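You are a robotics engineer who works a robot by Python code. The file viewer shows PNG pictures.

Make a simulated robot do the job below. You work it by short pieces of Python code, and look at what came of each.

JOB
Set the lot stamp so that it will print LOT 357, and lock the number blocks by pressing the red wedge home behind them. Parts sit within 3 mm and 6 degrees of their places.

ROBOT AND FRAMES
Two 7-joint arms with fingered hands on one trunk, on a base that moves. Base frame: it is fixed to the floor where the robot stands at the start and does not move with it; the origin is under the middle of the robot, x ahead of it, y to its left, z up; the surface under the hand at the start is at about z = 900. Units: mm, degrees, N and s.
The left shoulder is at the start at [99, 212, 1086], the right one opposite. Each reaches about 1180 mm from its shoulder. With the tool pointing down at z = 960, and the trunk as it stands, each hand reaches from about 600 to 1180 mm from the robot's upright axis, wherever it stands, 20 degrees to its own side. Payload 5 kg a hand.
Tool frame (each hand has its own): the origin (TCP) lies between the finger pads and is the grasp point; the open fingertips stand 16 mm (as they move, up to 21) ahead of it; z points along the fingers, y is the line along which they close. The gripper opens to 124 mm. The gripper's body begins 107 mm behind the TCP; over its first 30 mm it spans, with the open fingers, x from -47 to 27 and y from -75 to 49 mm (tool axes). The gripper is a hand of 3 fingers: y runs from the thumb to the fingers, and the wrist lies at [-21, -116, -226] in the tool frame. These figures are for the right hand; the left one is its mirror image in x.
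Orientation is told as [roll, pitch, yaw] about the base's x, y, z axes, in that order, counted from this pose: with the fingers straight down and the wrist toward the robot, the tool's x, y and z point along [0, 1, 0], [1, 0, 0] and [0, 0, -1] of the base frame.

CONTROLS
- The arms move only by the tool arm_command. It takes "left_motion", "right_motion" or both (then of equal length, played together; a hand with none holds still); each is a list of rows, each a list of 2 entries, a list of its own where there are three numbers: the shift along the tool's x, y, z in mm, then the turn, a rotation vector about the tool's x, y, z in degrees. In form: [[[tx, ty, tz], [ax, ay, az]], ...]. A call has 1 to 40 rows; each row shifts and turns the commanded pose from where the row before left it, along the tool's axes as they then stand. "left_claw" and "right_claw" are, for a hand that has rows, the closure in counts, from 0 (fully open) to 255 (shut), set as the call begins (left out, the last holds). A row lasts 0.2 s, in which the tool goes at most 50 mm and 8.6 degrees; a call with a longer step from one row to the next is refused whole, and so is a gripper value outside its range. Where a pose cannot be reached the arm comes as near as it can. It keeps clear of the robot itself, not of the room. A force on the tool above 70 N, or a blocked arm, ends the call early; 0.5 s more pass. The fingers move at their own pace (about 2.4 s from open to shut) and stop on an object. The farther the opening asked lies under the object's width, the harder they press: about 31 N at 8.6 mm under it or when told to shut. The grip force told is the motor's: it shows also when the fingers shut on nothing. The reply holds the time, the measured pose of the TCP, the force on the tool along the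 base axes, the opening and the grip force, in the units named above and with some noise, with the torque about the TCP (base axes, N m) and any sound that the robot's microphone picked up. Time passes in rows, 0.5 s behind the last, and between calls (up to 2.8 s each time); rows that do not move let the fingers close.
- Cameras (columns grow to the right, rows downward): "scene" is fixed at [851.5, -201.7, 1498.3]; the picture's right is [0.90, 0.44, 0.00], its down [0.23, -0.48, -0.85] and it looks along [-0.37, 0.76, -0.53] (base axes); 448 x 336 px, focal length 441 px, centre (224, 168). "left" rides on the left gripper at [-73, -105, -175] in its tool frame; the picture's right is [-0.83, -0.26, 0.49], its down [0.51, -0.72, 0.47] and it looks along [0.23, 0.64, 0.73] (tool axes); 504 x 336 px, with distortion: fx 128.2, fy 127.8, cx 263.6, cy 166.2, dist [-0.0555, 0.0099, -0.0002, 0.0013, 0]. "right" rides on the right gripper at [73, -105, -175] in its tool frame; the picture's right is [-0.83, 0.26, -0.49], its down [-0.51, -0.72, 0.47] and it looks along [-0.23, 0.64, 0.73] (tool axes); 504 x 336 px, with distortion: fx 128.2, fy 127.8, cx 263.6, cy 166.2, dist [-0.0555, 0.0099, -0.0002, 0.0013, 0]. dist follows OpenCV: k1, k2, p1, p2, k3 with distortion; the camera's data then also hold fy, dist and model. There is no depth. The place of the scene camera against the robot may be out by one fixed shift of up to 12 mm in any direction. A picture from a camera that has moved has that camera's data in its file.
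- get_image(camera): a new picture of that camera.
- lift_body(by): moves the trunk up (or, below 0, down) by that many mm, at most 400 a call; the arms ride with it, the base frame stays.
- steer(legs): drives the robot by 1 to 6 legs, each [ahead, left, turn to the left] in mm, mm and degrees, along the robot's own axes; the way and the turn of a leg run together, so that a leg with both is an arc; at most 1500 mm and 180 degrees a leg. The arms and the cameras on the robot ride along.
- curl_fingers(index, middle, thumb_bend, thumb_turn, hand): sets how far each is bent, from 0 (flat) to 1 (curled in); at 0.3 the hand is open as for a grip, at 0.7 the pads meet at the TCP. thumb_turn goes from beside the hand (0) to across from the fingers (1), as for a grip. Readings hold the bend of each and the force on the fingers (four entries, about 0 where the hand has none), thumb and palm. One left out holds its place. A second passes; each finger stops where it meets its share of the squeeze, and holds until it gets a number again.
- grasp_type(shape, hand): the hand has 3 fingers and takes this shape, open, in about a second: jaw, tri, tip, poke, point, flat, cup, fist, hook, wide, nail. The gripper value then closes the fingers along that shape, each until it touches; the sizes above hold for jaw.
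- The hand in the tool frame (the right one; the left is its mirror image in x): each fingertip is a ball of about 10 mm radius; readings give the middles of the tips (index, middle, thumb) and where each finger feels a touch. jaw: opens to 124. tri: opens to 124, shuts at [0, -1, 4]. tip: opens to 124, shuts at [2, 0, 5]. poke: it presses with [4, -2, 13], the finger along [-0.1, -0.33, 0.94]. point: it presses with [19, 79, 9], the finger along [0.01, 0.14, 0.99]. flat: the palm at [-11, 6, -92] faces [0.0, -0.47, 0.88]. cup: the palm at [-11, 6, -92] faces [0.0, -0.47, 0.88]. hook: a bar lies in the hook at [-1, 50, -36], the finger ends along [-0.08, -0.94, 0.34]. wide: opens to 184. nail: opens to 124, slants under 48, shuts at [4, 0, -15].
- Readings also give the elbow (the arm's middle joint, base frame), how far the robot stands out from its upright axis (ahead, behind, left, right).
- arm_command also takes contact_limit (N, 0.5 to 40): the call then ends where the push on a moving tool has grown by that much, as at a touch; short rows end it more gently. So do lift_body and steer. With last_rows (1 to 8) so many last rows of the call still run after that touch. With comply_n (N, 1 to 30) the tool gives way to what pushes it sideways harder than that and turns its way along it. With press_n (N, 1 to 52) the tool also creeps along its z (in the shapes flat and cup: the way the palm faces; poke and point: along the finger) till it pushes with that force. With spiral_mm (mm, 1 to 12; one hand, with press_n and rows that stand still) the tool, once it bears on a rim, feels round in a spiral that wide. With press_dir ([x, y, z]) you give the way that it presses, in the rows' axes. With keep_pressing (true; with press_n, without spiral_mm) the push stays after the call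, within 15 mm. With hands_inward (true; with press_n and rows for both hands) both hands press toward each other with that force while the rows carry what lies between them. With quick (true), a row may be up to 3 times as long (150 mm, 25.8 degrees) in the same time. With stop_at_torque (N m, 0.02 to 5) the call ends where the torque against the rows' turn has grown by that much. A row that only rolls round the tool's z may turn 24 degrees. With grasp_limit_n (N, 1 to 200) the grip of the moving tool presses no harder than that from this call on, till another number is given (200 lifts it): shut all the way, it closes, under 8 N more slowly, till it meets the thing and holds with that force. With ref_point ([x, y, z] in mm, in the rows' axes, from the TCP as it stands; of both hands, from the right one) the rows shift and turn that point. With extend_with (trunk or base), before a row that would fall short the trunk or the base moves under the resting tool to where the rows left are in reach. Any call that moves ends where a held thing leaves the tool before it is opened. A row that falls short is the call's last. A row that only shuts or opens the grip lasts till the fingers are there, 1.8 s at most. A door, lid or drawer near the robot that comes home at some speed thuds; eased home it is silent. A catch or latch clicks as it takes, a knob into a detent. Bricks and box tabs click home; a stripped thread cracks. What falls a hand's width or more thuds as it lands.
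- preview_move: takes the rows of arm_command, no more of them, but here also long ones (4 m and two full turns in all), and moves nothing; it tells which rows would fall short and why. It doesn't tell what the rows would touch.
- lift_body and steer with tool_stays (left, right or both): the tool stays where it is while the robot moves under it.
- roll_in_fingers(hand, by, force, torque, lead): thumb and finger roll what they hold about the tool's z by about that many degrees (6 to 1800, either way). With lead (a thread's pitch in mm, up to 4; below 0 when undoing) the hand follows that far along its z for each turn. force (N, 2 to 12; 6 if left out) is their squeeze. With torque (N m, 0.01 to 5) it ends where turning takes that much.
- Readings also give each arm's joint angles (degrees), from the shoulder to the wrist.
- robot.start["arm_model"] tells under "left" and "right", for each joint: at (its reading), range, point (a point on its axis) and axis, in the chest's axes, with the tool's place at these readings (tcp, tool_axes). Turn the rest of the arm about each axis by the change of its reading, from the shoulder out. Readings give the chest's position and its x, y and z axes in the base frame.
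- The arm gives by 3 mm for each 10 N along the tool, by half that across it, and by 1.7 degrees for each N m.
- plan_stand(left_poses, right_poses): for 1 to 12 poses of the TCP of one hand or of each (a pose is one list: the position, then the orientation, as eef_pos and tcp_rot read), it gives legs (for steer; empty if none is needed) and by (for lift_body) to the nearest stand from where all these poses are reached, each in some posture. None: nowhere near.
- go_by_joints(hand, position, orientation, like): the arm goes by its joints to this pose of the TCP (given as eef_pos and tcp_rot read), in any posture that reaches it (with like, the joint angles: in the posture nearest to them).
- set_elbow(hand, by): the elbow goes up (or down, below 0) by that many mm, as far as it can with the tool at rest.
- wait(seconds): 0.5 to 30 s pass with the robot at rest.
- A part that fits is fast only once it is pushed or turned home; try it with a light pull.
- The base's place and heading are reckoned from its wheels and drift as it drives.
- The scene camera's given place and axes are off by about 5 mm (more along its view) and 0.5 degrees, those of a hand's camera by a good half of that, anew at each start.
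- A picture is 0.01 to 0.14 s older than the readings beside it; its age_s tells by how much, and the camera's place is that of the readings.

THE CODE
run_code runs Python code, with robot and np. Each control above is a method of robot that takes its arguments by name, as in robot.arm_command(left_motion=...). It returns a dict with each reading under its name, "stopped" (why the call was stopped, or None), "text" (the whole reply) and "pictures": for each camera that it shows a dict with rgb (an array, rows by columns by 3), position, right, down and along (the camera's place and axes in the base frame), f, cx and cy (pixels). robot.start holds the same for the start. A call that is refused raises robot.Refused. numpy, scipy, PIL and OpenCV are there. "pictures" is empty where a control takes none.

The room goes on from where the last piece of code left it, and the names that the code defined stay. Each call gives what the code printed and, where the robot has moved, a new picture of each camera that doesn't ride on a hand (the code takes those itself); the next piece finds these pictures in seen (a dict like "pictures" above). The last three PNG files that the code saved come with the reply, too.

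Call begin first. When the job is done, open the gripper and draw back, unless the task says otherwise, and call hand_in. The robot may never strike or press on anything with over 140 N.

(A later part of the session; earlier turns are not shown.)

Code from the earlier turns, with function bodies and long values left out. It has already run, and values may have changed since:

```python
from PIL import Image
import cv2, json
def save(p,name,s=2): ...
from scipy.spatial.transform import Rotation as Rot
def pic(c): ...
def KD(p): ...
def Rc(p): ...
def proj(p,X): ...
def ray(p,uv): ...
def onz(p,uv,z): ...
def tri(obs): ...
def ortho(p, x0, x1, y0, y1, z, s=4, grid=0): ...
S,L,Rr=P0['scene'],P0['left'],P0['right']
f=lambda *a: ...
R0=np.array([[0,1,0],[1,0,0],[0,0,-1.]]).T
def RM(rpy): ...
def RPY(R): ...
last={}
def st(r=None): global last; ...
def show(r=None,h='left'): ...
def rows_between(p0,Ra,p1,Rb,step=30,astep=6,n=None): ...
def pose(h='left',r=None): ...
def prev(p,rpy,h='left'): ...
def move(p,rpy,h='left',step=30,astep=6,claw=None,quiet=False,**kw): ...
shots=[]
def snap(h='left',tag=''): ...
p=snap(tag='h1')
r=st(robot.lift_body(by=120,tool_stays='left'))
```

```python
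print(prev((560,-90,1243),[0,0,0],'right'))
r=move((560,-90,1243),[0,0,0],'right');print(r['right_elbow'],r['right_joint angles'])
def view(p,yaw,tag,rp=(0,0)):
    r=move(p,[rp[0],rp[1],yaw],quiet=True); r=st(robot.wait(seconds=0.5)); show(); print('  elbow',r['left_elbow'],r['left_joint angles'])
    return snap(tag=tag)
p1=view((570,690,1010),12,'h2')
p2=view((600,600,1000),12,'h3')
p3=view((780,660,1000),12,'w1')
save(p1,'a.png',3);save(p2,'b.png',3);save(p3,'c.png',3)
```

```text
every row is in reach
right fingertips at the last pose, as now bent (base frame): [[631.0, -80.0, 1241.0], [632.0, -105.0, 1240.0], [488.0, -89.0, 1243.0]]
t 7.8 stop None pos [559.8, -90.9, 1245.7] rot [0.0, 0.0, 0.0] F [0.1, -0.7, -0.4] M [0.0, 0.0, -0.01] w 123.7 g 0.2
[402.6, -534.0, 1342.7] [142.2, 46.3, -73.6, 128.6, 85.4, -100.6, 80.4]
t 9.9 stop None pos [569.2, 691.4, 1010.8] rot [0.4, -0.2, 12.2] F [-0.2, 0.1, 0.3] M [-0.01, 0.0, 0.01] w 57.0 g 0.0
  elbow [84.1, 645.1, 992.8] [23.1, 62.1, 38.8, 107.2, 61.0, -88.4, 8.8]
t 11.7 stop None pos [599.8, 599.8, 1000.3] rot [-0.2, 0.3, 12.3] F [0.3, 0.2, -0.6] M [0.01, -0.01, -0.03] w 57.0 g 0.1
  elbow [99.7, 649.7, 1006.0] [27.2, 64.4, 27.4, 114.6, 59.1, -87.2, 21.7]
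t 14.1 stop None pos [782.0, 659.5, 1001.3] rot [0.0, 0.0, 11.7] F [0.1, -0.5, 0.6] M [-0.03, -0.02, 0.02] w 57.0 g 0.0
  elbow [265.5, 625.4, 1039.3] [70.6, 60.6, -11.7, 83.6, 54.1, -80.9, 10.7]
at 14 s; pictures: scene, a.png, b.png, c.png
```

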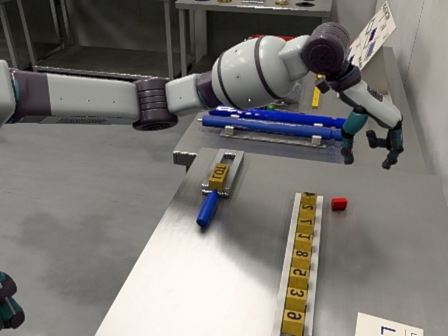

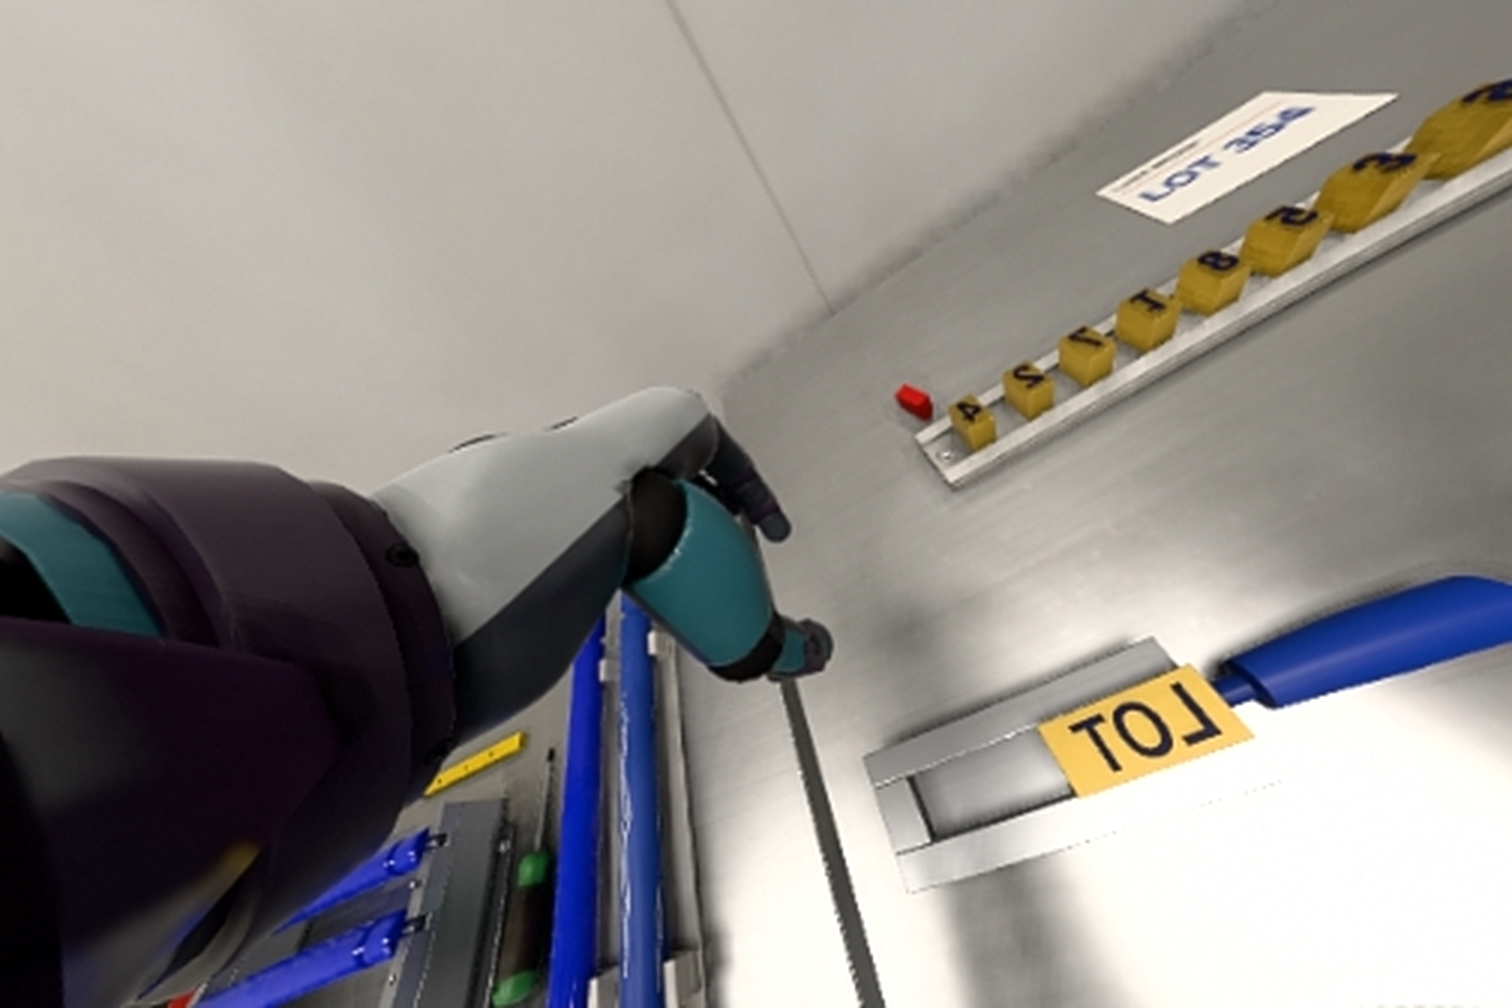

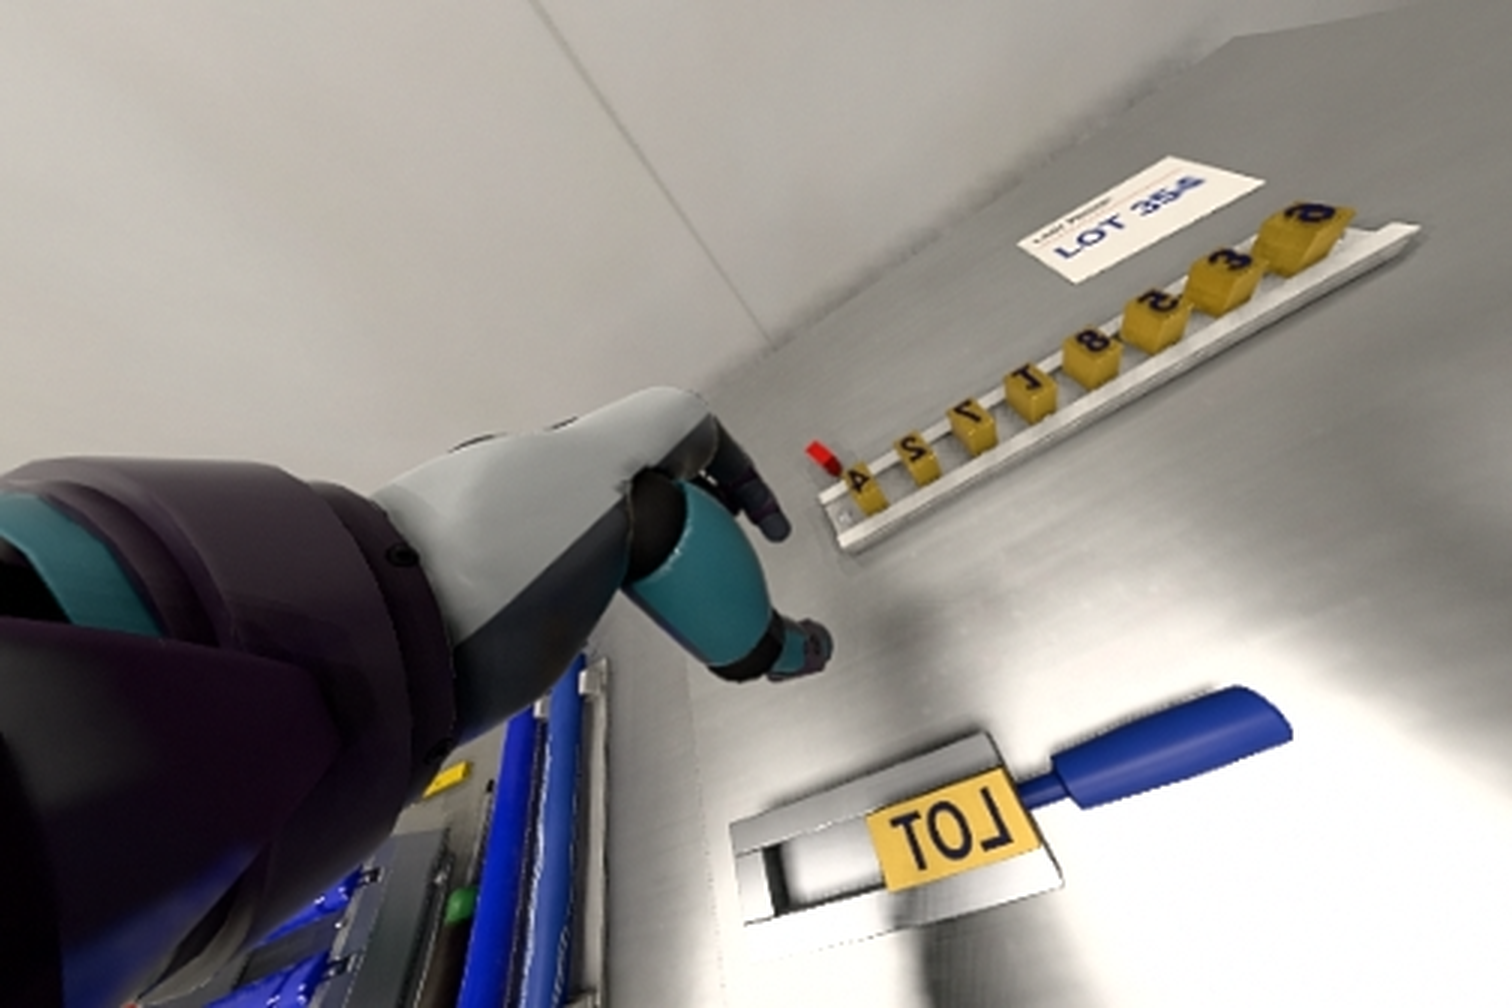

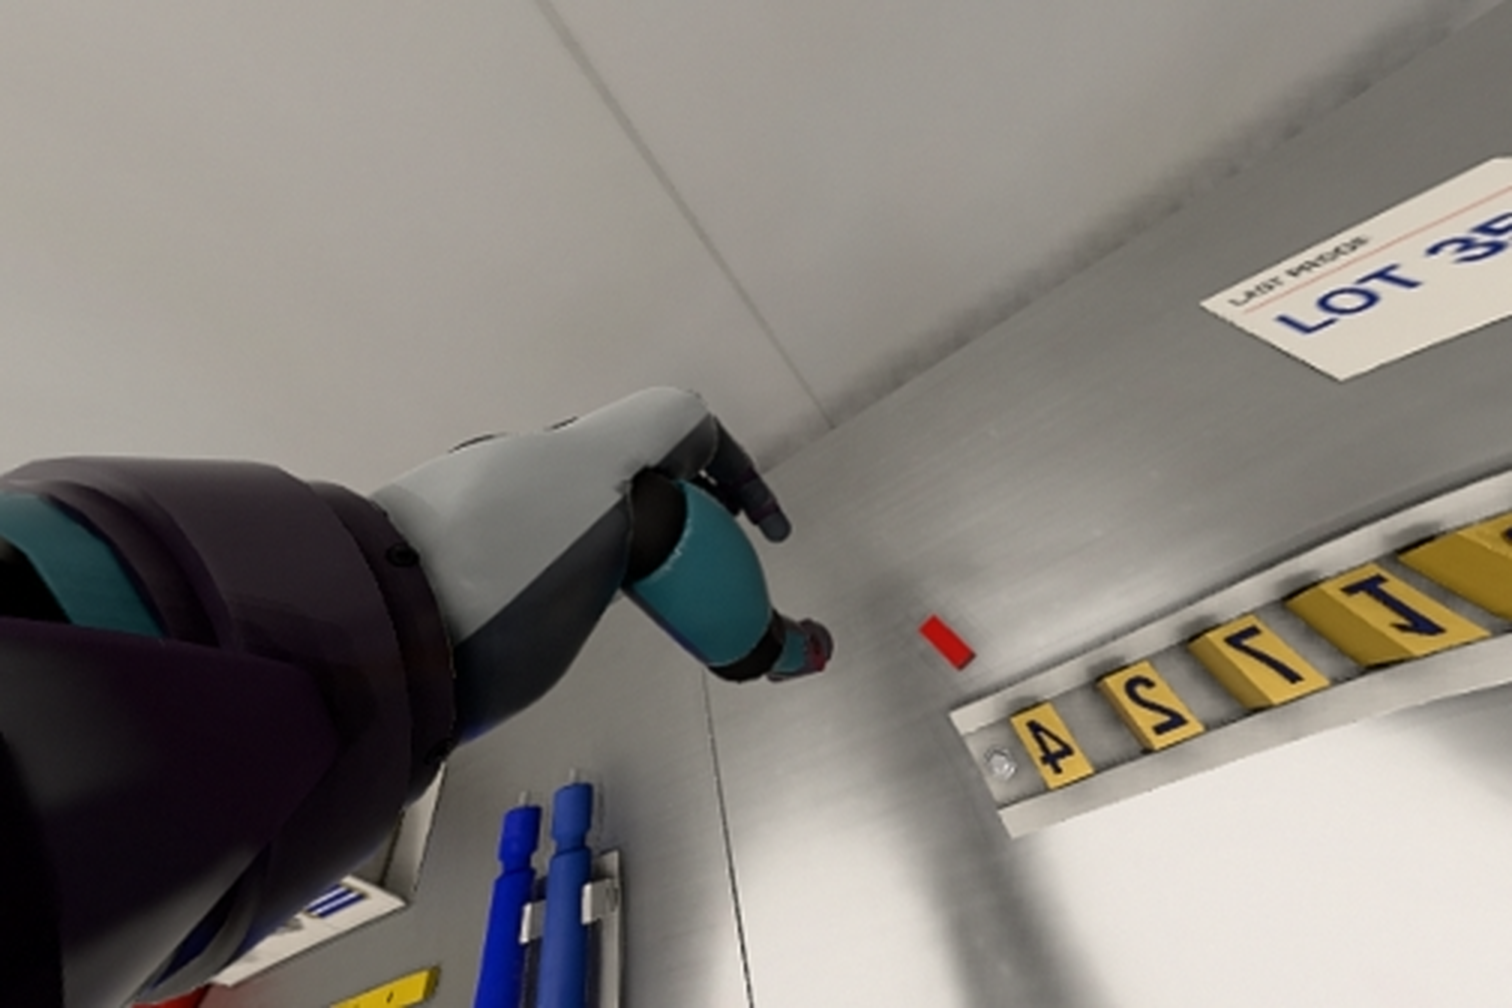

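```python
print(onz(Rr,f(460,205),900),onz(Rr,f(805,380),900),onz(p3,f(835,428),900),onz(S,f(1320,530),900))
p4=view((795,550,1000),12,'r7')
p5=view((822,420,1000),12,'r53')
save(p4,'a.png',3);save(p5,'b.png',3)
Image.fromarray(ortho(p5,670,800,220,480,950,5,20)).save('c.png')
```

```text
[984.893907   633.67756774 900.        ] [1107.58699265   86.40420654  900.        ] [975.30384301 641.49996367 900.        ] [929.79838081 849.04125387 900.        ]
t 15.8 stop None pos [794.5, 549.6, 998.3] rot [0.0, 0.0, 11.7] F [0.3, 0.1, -0.3] M [0.02, -0.02, 0.01] w 57.0 g 0.1
  elbow [291.4, 605.6, 1019.3] [71.8, 55.9, -15.3, 93.2, 48.5, -85.8, 21.3]
t 17.8 stop None pos [822.0, 420.9, 999.9] rot [-0.2, 0.1, 12.3] F [-0.1, 0.5, -0.3] M [0.0, -0.02, 0.0] w 57.0 g 0.0
  elbow [353.1, 551.7, 996.4] [77.4, 46.6, -22.3, 97.8, 40.3, -92.5, 30.7]
at 18 s; pictures: scene, a.png, b.png, c.png
```

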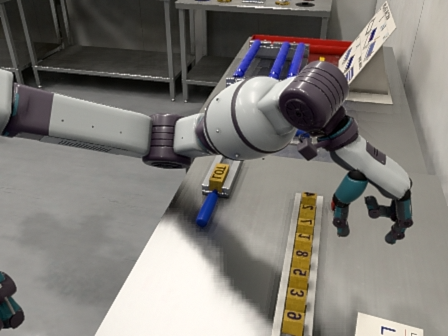

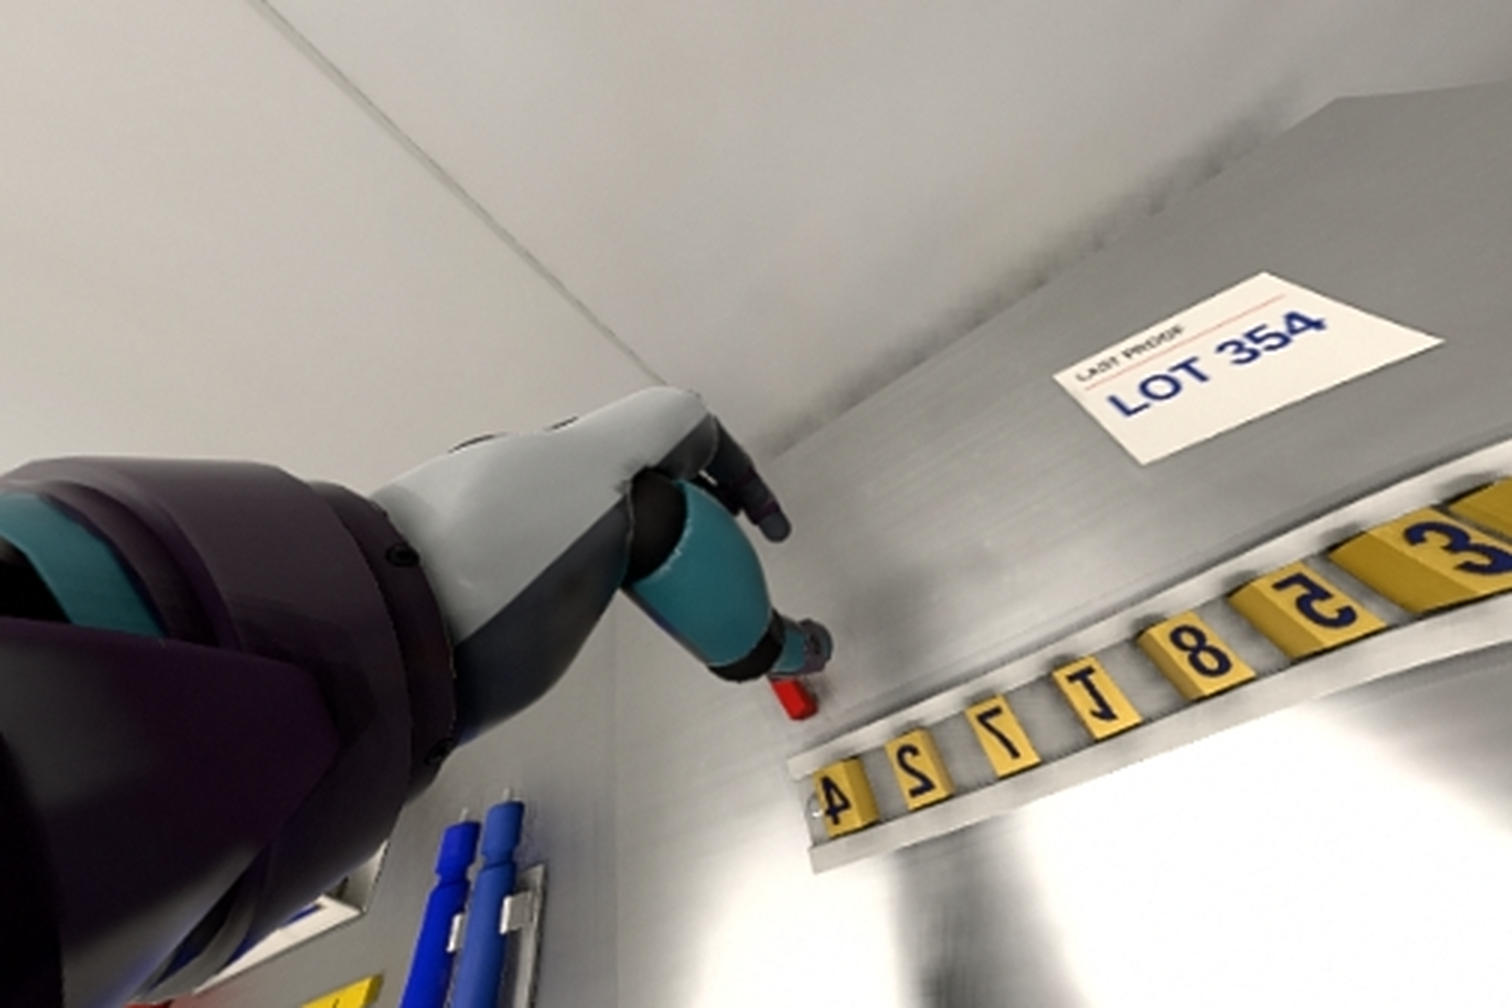

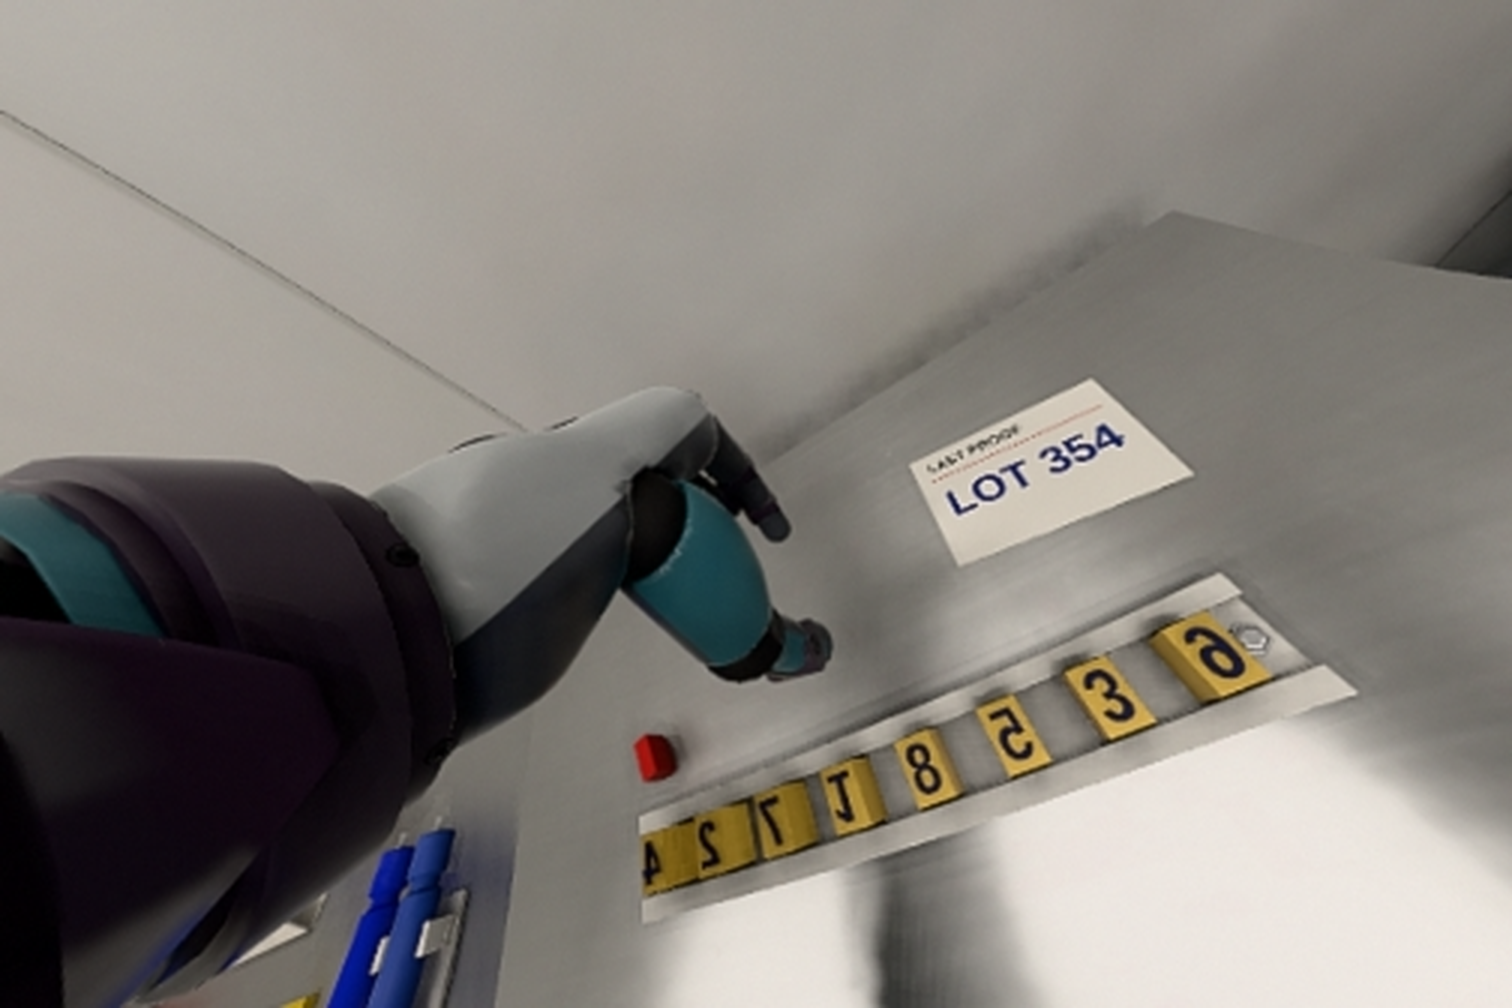

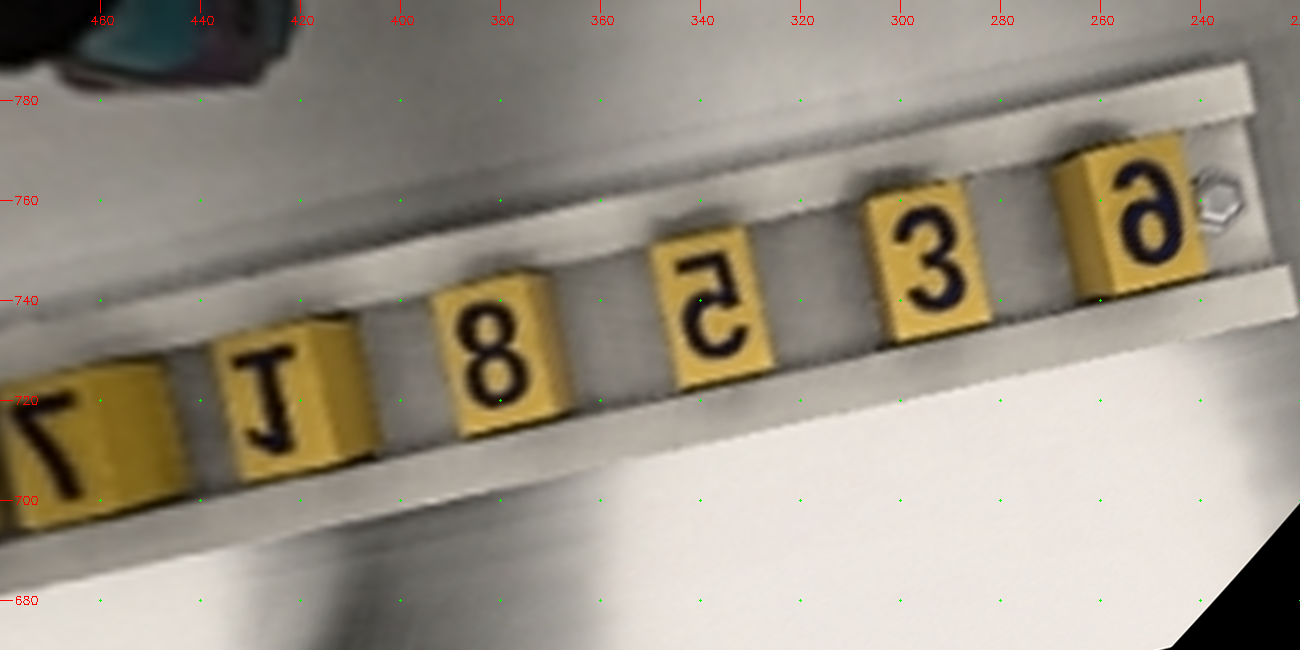

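```python
r=move((740,420,1030),[0,0,12])
r=st(robot.set_elbow(hand='left',by=120));show();print(r['left_elbow'],r['left_joint angles'],r['chest position'])
for p,y in [((700,420,1020),-35),((680,420,1020),-78),((700,450,1020),55),((700,450,1020),102)]:
    print(p,y,prev(p,[0,0,y]))
```

```text
t 18.9 stop None pos [741.4, 417.6, 1032.7] rot [0.1, -0.3, 12.1] F [-0.3, 0.3, 0.3] M [0.0, 0.0, 0.04] w 57.0 g 0.0
t 20.5 stop None pos [741.3, 418.7, 1030.6] rot [0.1, 0.0, 12.1] F [-1.3, -0.5, 0.5] M [-0.01, 0.05, 0.0] w 57.0 g 0.1
[268.9, 647.7, 1123.8] [92.1, 68.3, -48.5, 110.7, 57.8, -82.8, 47.4] [62.9, -0.1, 1209.4]
(700, 420, 1020) -35 every row is in reach
left fingertips at the last pose, as now bent (base frame): [[730.0, 398.0, 1015.0], [703.0, 433.0, 1076.0], [667.0, 442.0, 1016.0]]
(680, 420, 1020) -78 every row is in reach
left fingertips at the last pose, as now bent (base frame): [[687.0, 383.0, 1014.0], [691.0, 426.0, 1076.0], [671.0, 458.0, 1016.0]]
(700, 450, 1020) 55 every row is in reach
left fingertips at the last pose, as now bent (base frame): [[721.0, 481.0, 1015.0], [686.0, 454.0, 1076.0], [677.0, 418.0, 1016.0]]
(700, 450, 1020) 102 every row is in reach
left fingertips at the last pose, as now bent (base frame): [[691.0, 487.0, 1015.0], [687.0, 443.0, 1076.0], [707.0, 412.0, 1016.0]]
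at 21 s; pictures: scene
```

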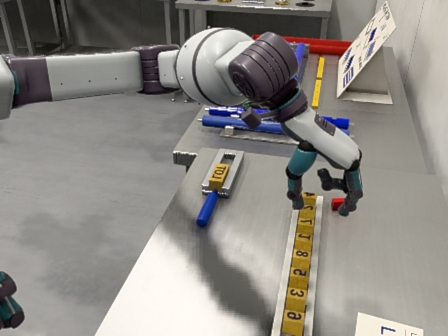

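```python
q1=view((740,400,1010),-35,'c1')
q2=view((700,360,1010),-78,'c2')
q3=view((620,520,1010),-78,'c3')
save(q1,'a.png',2);save(q2,'b.png',2);save(q3,'c.png',2)
```

```text
t 23.0 stop None pos [738.4, 399.4, 1009.1] rot [0.5, -0.1, -35.2] F [-0.3, 0.2, -0.1] M [0.04, 0.01, 0.02] w 57.0 g 0.1
  elbow [263.2, 646.4, 1118.6] [88.7, 68.7, -46.2, 101.6, 86.3, -69.1, -8.0]
t 25.5 stop None pos [700.2, 360.1, 1010.4] rot [0.0, 0.1, -77.9] F [-0.6, -0.4, -0.4] M [-0.02, -0.01, 0.0] w 57.0 g 0.1
  elbow [304.2, 621.8, 1100.1] [90.1, 62.5, -44.7, 95.2, 106.4, -85.2, -48.9]
t 27.8 stop None pos [621.2, 521.6, 1011.1] rot [-0.3, 0.1, -77.9] F [0.2, -0.3, 0.3] M [0.02, 0.02, 0.0] w 57.0 g 0.1
  elbow [182.9, 676.9, 1147.8] [81.7, 79.1, -40.4, 92.6, 117.7, -86.9, -65.3]
at 28 s; pictures: scene, a.png, b.png, c.png
```

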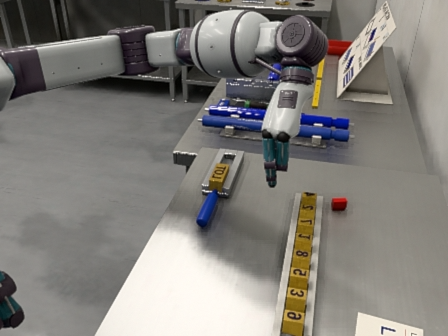

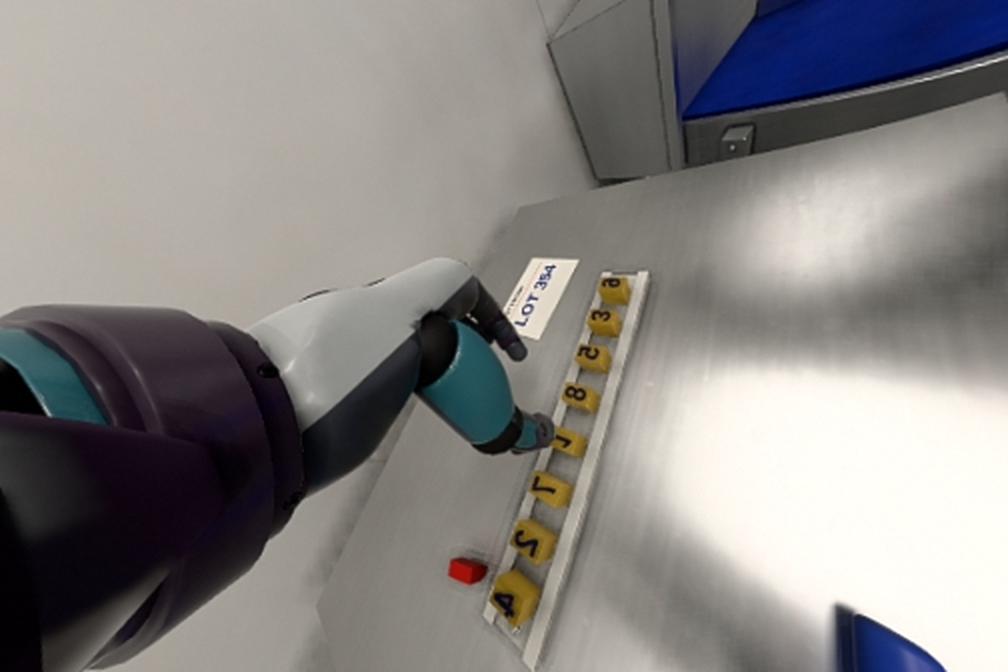

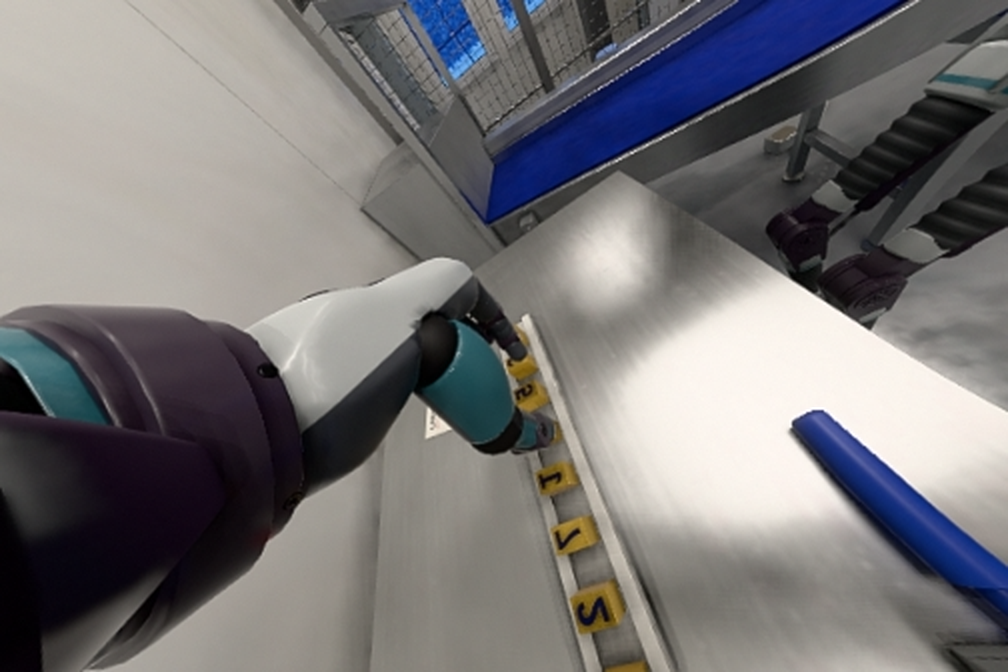

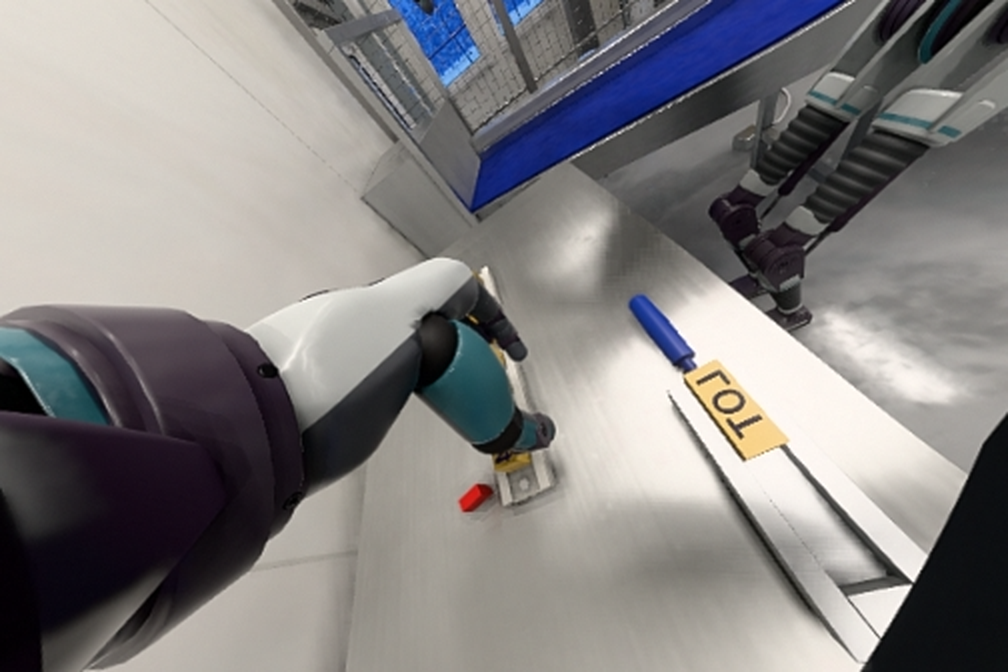

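```python
q4=view((700,480,1020),12,'c4',rp=(0,-20))
q5=view((720,480,1010),55,'c5')
q6=view((680,480,1010),100,'c6')
save(q4,'a.png',2);save(q5,'b.png',2);save(q6,'c.png',2)
```

```text
t 32.1 stop None pos [699.5, 479.6, 1019.6] rot [-0.2, -19.9, 12.2] F [0.0, -0.7, 0.2] M [0.0, 0.06, 0.01] w 57.0 g 0.1
  elbow [131.9, 687.6, 1180.7] [71.3, 86.8, -40.6, 123.4, 40.8, -56.7, 62.0]
t 34.7 stop None pos [719.5, 478.6, 1008.6] rot [-0.1, -0.2, 54.7] F [0.1, 0.5, 0.3] M [0.01, -0.02, -0.01] w 57.0 g 0.0
  elbow [289.1, 629.6, 1094.2] [86.3, 64.0, -43.4, 110.1, 42.4, -107.3, 80.9]
t 37.3 stop None pos [681.1, 480.0, 1011.2] rot [-0.3, 0.3, 100.2] F [0.4, -0.6, 0.4] M [-0.02, 0.02, -0.02] w 57.0 g 0.0
  elbow [318.9, 622.4, 1251.9] [133.9, 63.2, -103.3, 104.7, 70.8, -115.3, 135.6]
at 37 s; pictures: scene, a.png, b.png, c.png
```

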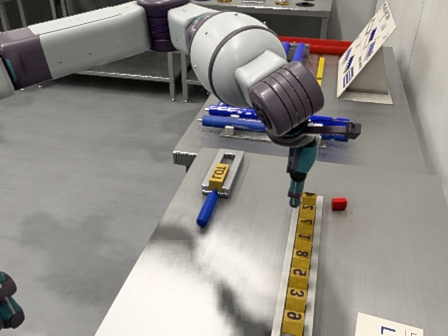

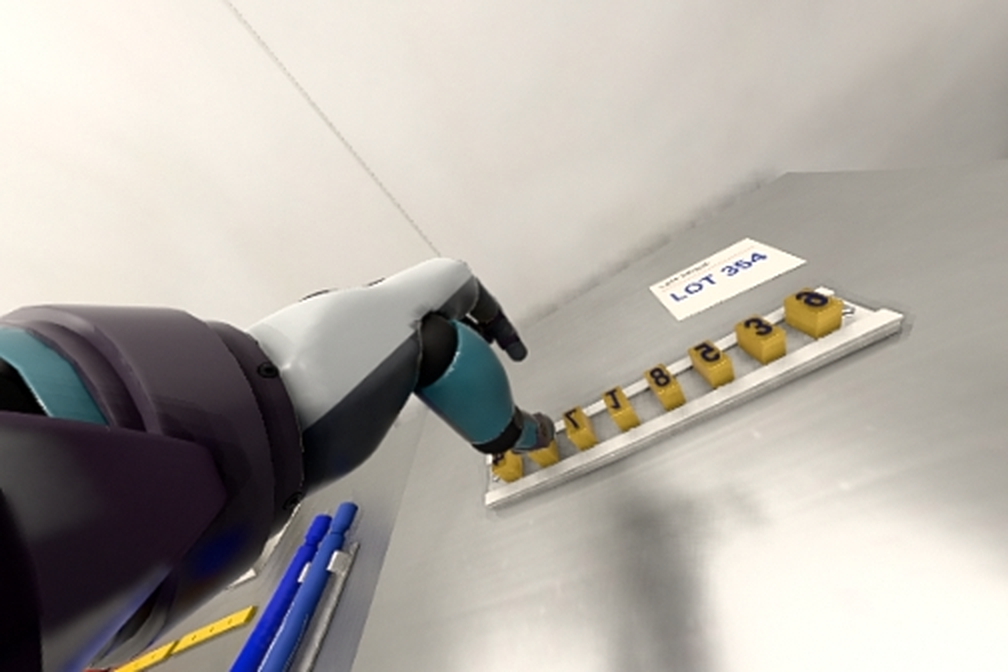

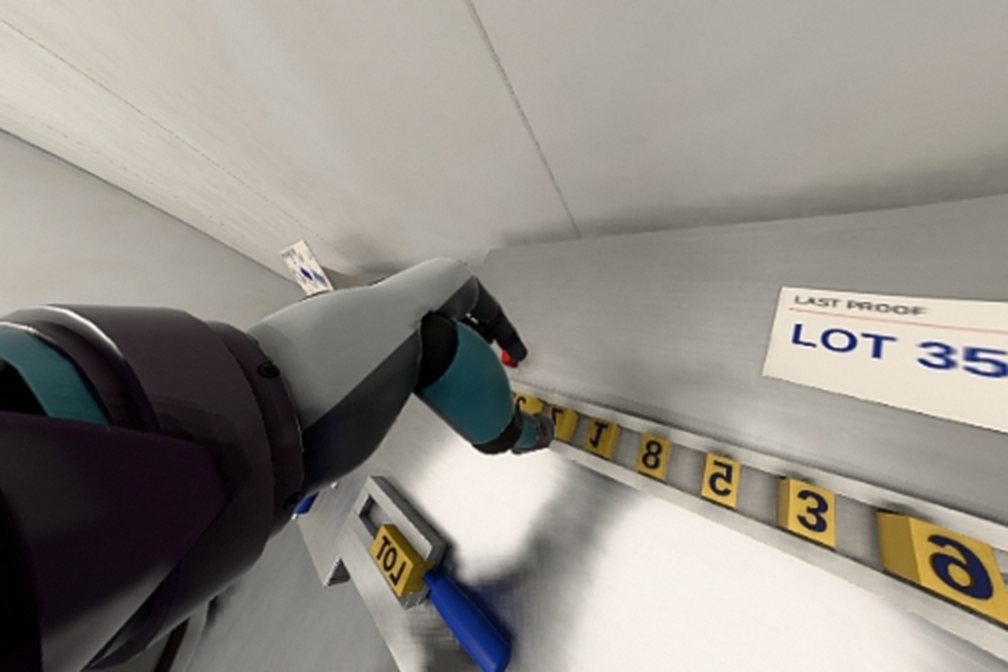

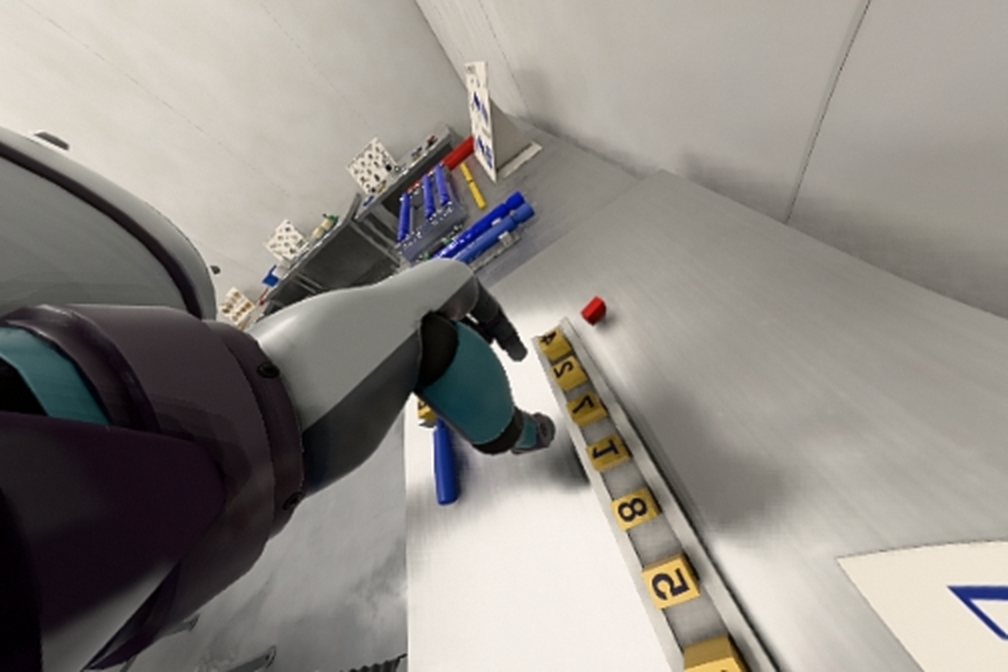

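```python
from scipy.optimize import least_squares
from scipy.ndimage import map_coordinates, gaussian_filter
TY=12.0
def UV(yaw=None):
    a=np.radians(TY if yaw is None else yaw); return np.array([np.cos(a),np.sin(a),0]),np.array([-np.sin(a),np.cos(a),0])
def patch(p,c,hu,hv,s=2,yaw=None,rgb=False):
    U,V=UV(yaw)
    us=np.arange(hu,-hu-1e-6,-1/s); vs=np.arange(hv,-hv-1e-6,-1/s)
    vv,uu=np.meshgrid(vs,us)
    X=np.array(c)+uu.reshape(-1,1)*U+vv.reshape(-1,1)*V
    uv=proj(p,X).astype(np.float32)
    im=cv2.remap(p['rgb'],uv[:,0].reshape(uu.shape),uv[:,1].reshape(uu.shape),cv2.INTER_CUBIC)
    return im if rgb else im[...,0].astype(np.float32)
def match(p,c,T,hu,hv,sr=8,s=2):
    I=patch(p,c,hu+sr,hv+sr,s)
    m=cv2.matchTemplate(I,T,cv2.TM_CCOEFF_NORMED)
    i,j=np.unravel_index(np.argmax(m),m.shape)
    if i in(0,m.shape[0]-1) or j in(0,m.shape[1]-1): return None,0
    di=0.5*(m[i-1,j]-m[i+1,j])/(m[i-1,j]-2*m[i,j]+m[i+1,j]); dj=0.5*(m[i,j-1]-m[i,j+1])/(m[i,j-1]-2*m[i,j]+m[i,j+1])
    U,V=UV()
    return np.array(c)+(sr-(i+di)/s)*U+(sr-(j+dj)/s)*V, m[i,j]
V_={p['tag']:p for p in shots}
L['tag']='L0';L['tcp']=np.array(robot.start['left_eef_pos']);L['rpy']=np.array(robot.start['left_tcp_rot']);L['cam']='left';V_['L0']=L
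for k,p in V_.items():
    R=RM(p['rpy']); print(k,np.round(R.T@(p['position']-p['tcp']),1),np.round(R.T@p['along'],4))
feat={'4':('w1',f(1052,746),950),'2':('w1',f(1155,704),950),'7':('r7',f(1001,738),950),'1':('r7',f(1098,698),950),'8':('r53',f(927,770),950),'5':('r53',f(1013,736),950),'3':('r53',f(1114,699),950),'6':('r53',f(1222,655),950),
 'T':('h2',f(1098,746),952),'O':('h2',f(1148,729),952),'L':('h2',f(1198,712),952),
 'cO':('r53',f(989,486),900),'c3':('r53',f(1054,461),900),'c4':('r53',f(1108,440),900)}
FX={k:onz(V_[t],uv,z) for k,(t,uv,z) in feat.items()}
def gather(views,sr=8):
    obs=[]
    for k,(t,uv,z) in feat.items():
        c=onz(views[t],uv,FX[k][2]); hu,hv=(12,8) if k[0]!='c' else (16,16)
        T=patch(views[t],c,hu,hv)
        for tag,p in views.items():
            u=proj(p,c)[0]
            if not(12<u[0]<492 and 12<u[1]<324):continue
            cc=(c-p['position'])@Rc(p).T
            if np.hypot(cc[0],cc[1])/cc[2]>2.2: continue
            X,sc=match(p,c,T,hu,hv,sr)
            if X is not None and sc>0.8: obs.append((k,tag,proj(p,X)[0],sc))
    return obs
obs=gather(V_)
for k in feat: print(k,[(t,round(float(s),2)) for kk,t,u,s in obs if kk==k])
```

```text
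h1 [ -73.3 -106.1 -174.7] [0.2331 0.6413 0.731 ]
h2 [ -73.3 -105.2 -175.1] [0.2308 0.6399 0.733 ]
h3 [ -73.7 -106.1 -176.1] [0.2315 0.642  0.7309]
w1 [ -74.3 -106.9 -172.9] [0.2327 0.6403 0.7321]
r7 [ -74.1 -105.8 -175.7] [0.2342 0.6406 0.7312]
r53 [ -74.4 -104.8 -176. ] [0.2324 0.6431 0.7297]
c1 [ -72.9 -105.3 -175.4] [0.2334 0.6416 0.7307]
c2 [ -72.8 -105.  -176.3] [0.2298 0.6414 0.7321]
c3 [ -74.7 -104.8 -174.9] [0.2347 0.6417 0.7301]
c4 [ -73.4 -105.6 -175.1] [0.2315 0.6406 0.7322]
c5 [ -73.8 -104.1 -176.9] [0.2327 0.6393 0.7329]
c6 [ -72.6 -105.1 -174.8] [0.2313 0.6429 0.7302]
L0 [ -73.3 -104.2 -174.8] [0.2312 0.6412 0.7317]
4 [('h1', 0.82), ('h2', 0.91), ('h3', 0.93), ('w1', 1.0), ('r7', 0.95), ('r53', 0.9), ('c1', 0.91), ('c6', 0.86)]
2 [('h2', 0.86), ('h3', 0.9), ('w1', 1.0), ('r7', 0.98), ('r53', 0.95), ('c1', 0.94), ('c2', 0.92), ('c6', 0.94), ('L0', 0.82)]
7 [('h1', 0.91), ('h2', 0.91), ('h3', 0.94), ('w1', 0.98), ('r7', 1.0), ('r53', 0.95), ('c1', 0.98), ('c2', 0.98), ('c4', 0.95), ('c6', 0.9), ('L0', 0.85)]
1 [('h1', 0.89), ('h2', 0.91), ('h3', 0.94), ('w1', 0.97), ('r7', 1.0), ('r53', 0.97), ('c1', 0.92), ('c2', 0.96), ('c4', 0.95), ('c5', 0.96), ('c6', 0.94), ('L0', 0.88)]
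8 [('h3', 0.84), ('r7', 0.98), ('r53', 1.0), ('c1', 0.95), ('c4', 0.92), ('c5', 0.97), ('c6', 0.96)]
5 [('h3', 0.88), ('r7', 0.96), ('r53', 1.0), ('c1', 0.93), ('c2', 0.89), ('c4', 0.92), ('c5', 0.98), ('c6', 0.98)]
3 [('h3', 0.83), ('r53', 1.0), ('c1', 0.91), ('c4', 0.88), ('c5', 0.98)]
6 [('h3', 0.85), ('r53', 1.0), ('c1', 0.85), ('c4', 0.84), ('c5', 0.84)]
T [('h1', 0.93), ('h2', 1.0), ('h3', 0.98), ('c3', 0.99), ('c5', 0.88), ('L0', 0.94)]
O [('h1', 0.93), ('h2', 1.0), ('h3', 0.98), ('c3', 0.98), ('c5', 0.9), ('L0', 0.94)]
L [('h1', 0.94), ('h2', 1.0), ('h3', 0.98), ('c3', 0.98), ('c5', 0.91), ('L0', 0.96)]
cO [('h1', 0.86), ('h2', 0.85), ('h3', 0.9), ('w1', 0.97), ('r7', 0.98), ('r53', 1.0), ('c1', 0.89), ('c4', 0.91), ('c5', 0.97)]
c3 [('h2', 0.86), ('h3', 0.89), ('r7', 0.98), ('r53', 1.0), ('c1', 0.86), ('c4', 0.89), ('c5', 0.97)]
c4 [('h1', 0.83), ('h2', 0.86), ('h3', 0.86), ('r7', 0.99), ('r53', 1.0), ('c1', 0.89), ('c4', 0.93), ('L0', 0.81)]
at 37 s; pictures: none, as the robot has not moved
```

```python
Mt0=np.mean([RM(p['rpy']).T@(p['position']-p['tcp']) for p in V_.values()],0)
MR0=Rot.from_matrix([RM(p['rpy']).T@Rc(p).T for p in V_.values()]).mean().as_matrix()
def cam(p,mt,mr,d=np.zeros(6)):
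    R=Rot.from_rotvec(np.radians(d[3:])).as_matrix()@RM(p['rpy'])
    C=R@MR0@Rot.from_rotvec(np.radians(mr)).as_matrix()
    q=dict(p);q['position']=p['tcp']+d[:3]+R@(Mt0+mt);q['right'],q['down'],q['along']=C.T
    return q
def BA(obs,V_,sp=0.3,sa=0.08):
    ks=list(feat);ts=list(V_)
    def unpack(x):
        return x[:3],x[3:6],dict(zip(ks,x[6:6+3*len(ks)].reshape(-1,3))),dict(zip(ts,x[6+3*len(ks):].reshape(-1,6)))
    by={t:[(k,u) for k,tt,u,s in obs if tt==t] for t in ts}
    def res(x):
        mt,mr,X,D=unpack(x);out=[mt/3,mr/0.4]
        for t in ts:
            out+= [D[t][:3]/sp,D[t][3:]/sa]
            if by[t]:
                q=cam(V_[t],mt,mr,D[t]); out.append(((proj(q,[X[k] for k,u in by[t]])-np.array([u for k,u in by[t]]))/0.2).ravel())
        return np.concatenate(out)
    x0=np.concatenate([np.zeros(6)]+[FX[k] for k in ks]+[np.zeros(6*len(ts))])
    s=least_squares(res,x0,loss='soft_l1')
    cov=np.linalg.inv(s.jac.T@s.jac)
    print('rms',np.sqrt(np.mean(s.fun**2)),'sd mount',np.round(np.sqrt(np.diag(cov))[:9],2))
    return unpack(s.x)
for it in range(2):
    mt,mr,FX,D=BA(obs,V_)
    VC={t:cam(p,mt,mr,D[t]) for t,p in V_.items()}
    if it==0: obs=gather(VC,4)
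print(Mt0,mt,mr)
for k in FX: print(k,np.round(FX[k],1))
for t in D: print(t,np.round(D[t],2))
```

```text
rms 0.5902614035962482 sd mount [0.43 0.48 1.4  0.09 0.08 0.08 0.29 0.3  1.45]
rms 0.5860612092271781 sd mount [0.42 0.48 1.39 0.09 0.08 0.08 0.29 0.3  1.45]
[ -73.58253694 -105.30332023 -175.28602123] [ 0.16902281 -1.37291757 -3.45841599] [-0.18850912  0.42955612  0.01492307]
4 [686.4 560.7 946.4]
2 [696.3 515.5 946.2]
7 [705.1 471.4 946.3]
1 [714.9 425.9 946.3]
8 [725.  379.7 946.2]
5 [734.9 336.  946. ]
3 [743.6 290.1 945.8]
6 [753.2 245.1 946. ]
T [473.1 575.  946.1]
O [477.  553.6 946. ]
L [480.6 533.3 946.1]
cO [893.4 295.8 901.7]
c3 [896.5 249.1 900.8]
c4 [898.  213.5 901.5]
h1 [-0.37 -0.11 -0.04 -0.01  0.02 -0.01]
h2 [ 0.19  0.33 -0.14 -0.02 -0.02 -0.  ]
h3 [ 0.    0.22  0.01  0.02 -0.02 -0.03]
w1 [-0.64 -0.75 -0.1   0.06  0.05  0.04]
r7 [-0.47 -0.13  0.17 -0.02  0.03  0.09]
r53 [ 0.83 -0.32 -0.47  0.   -0.04  0.01]
c1 [ 0.45  1.37  0.16  0.07 -0.   -0.01]
c2 [ 0.22  0.04 -0.07  0.   -0.01 -0.02]
c3 [-0.24  0.07  0.01  0.01  0.02 -0.01]
c4 [-0.03 -0.56 -0.01 -0.04  0.02 -0.05]
c5 [ 0.17  0.05  0.48 -0.05 -0.04  0.15]
c6 [-0.44  0.17  0.04  0.02  0.02 -0.09]
L0 [ 0.29 -0.02 -0.02  0.   -0.07 -0.  ]
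at 37 s; pictures: none, as the robot has not moved
```

```python
def gridded(p,c,hu,hv,s=6,yaw=None,g=10,label=''):
    im=np.ascontiguousarray(patch(p,c,hu,hv,s,yaw,rgb=True))
    for u in np.arange(-(hu//g)*g,hu+1,g):
        r=int(round((hu-u)*s)); cv2.putText(im,'%d'%u,(2,r+4),0,0.4,(255,0,0),1)
        for v in np.arange(-(hv//g)*g,hv+1,g):
            cv2.circle(im,(int(round((hv-v)*s)),r),1,(0,255,0),-1)
    for v in np.arange(-(hv//g)*g,hv+1,g):
        cv2.putText(im,'%d'%v,(int(round((hv-v)*s))-8,12),0,0.4,(255,0,0),1)
    if label: cv2.putText(im,label,(30,im.shape[0]-6),0,0.5,(0,0,255),1)
    return im
ks='4271 8536'.replace(' ','')
A=np.array([FX[k] for k in ks]); print(np.degrees(np.arctan(-np.polyfit(A[:,1],A[:,0],1)[0])))
U,V=UV()
HO=FX['O'].copy()
Image.fromarray(np.vstack([gridded(VC[t],HO,30,60,8,label=t) for t in ['h2','h3']])).save('a.png')
Image.fromarray(np.vstack([gridded(VC[t],HO+V*50+[0,0,-18],40,100,5,label=t) for t in ['h2','h3','c3']])).save('b.png')
Image.fromarray(np.vstack([gridded(VC[t],HO+V*50+[0,0,-18],40,100,5,label=t) for t in ['h1','c5','L0']])).save('c.png')
```

```text
11.971090677727911
at 37 s; pictures: a.png, b.png, c.png
```

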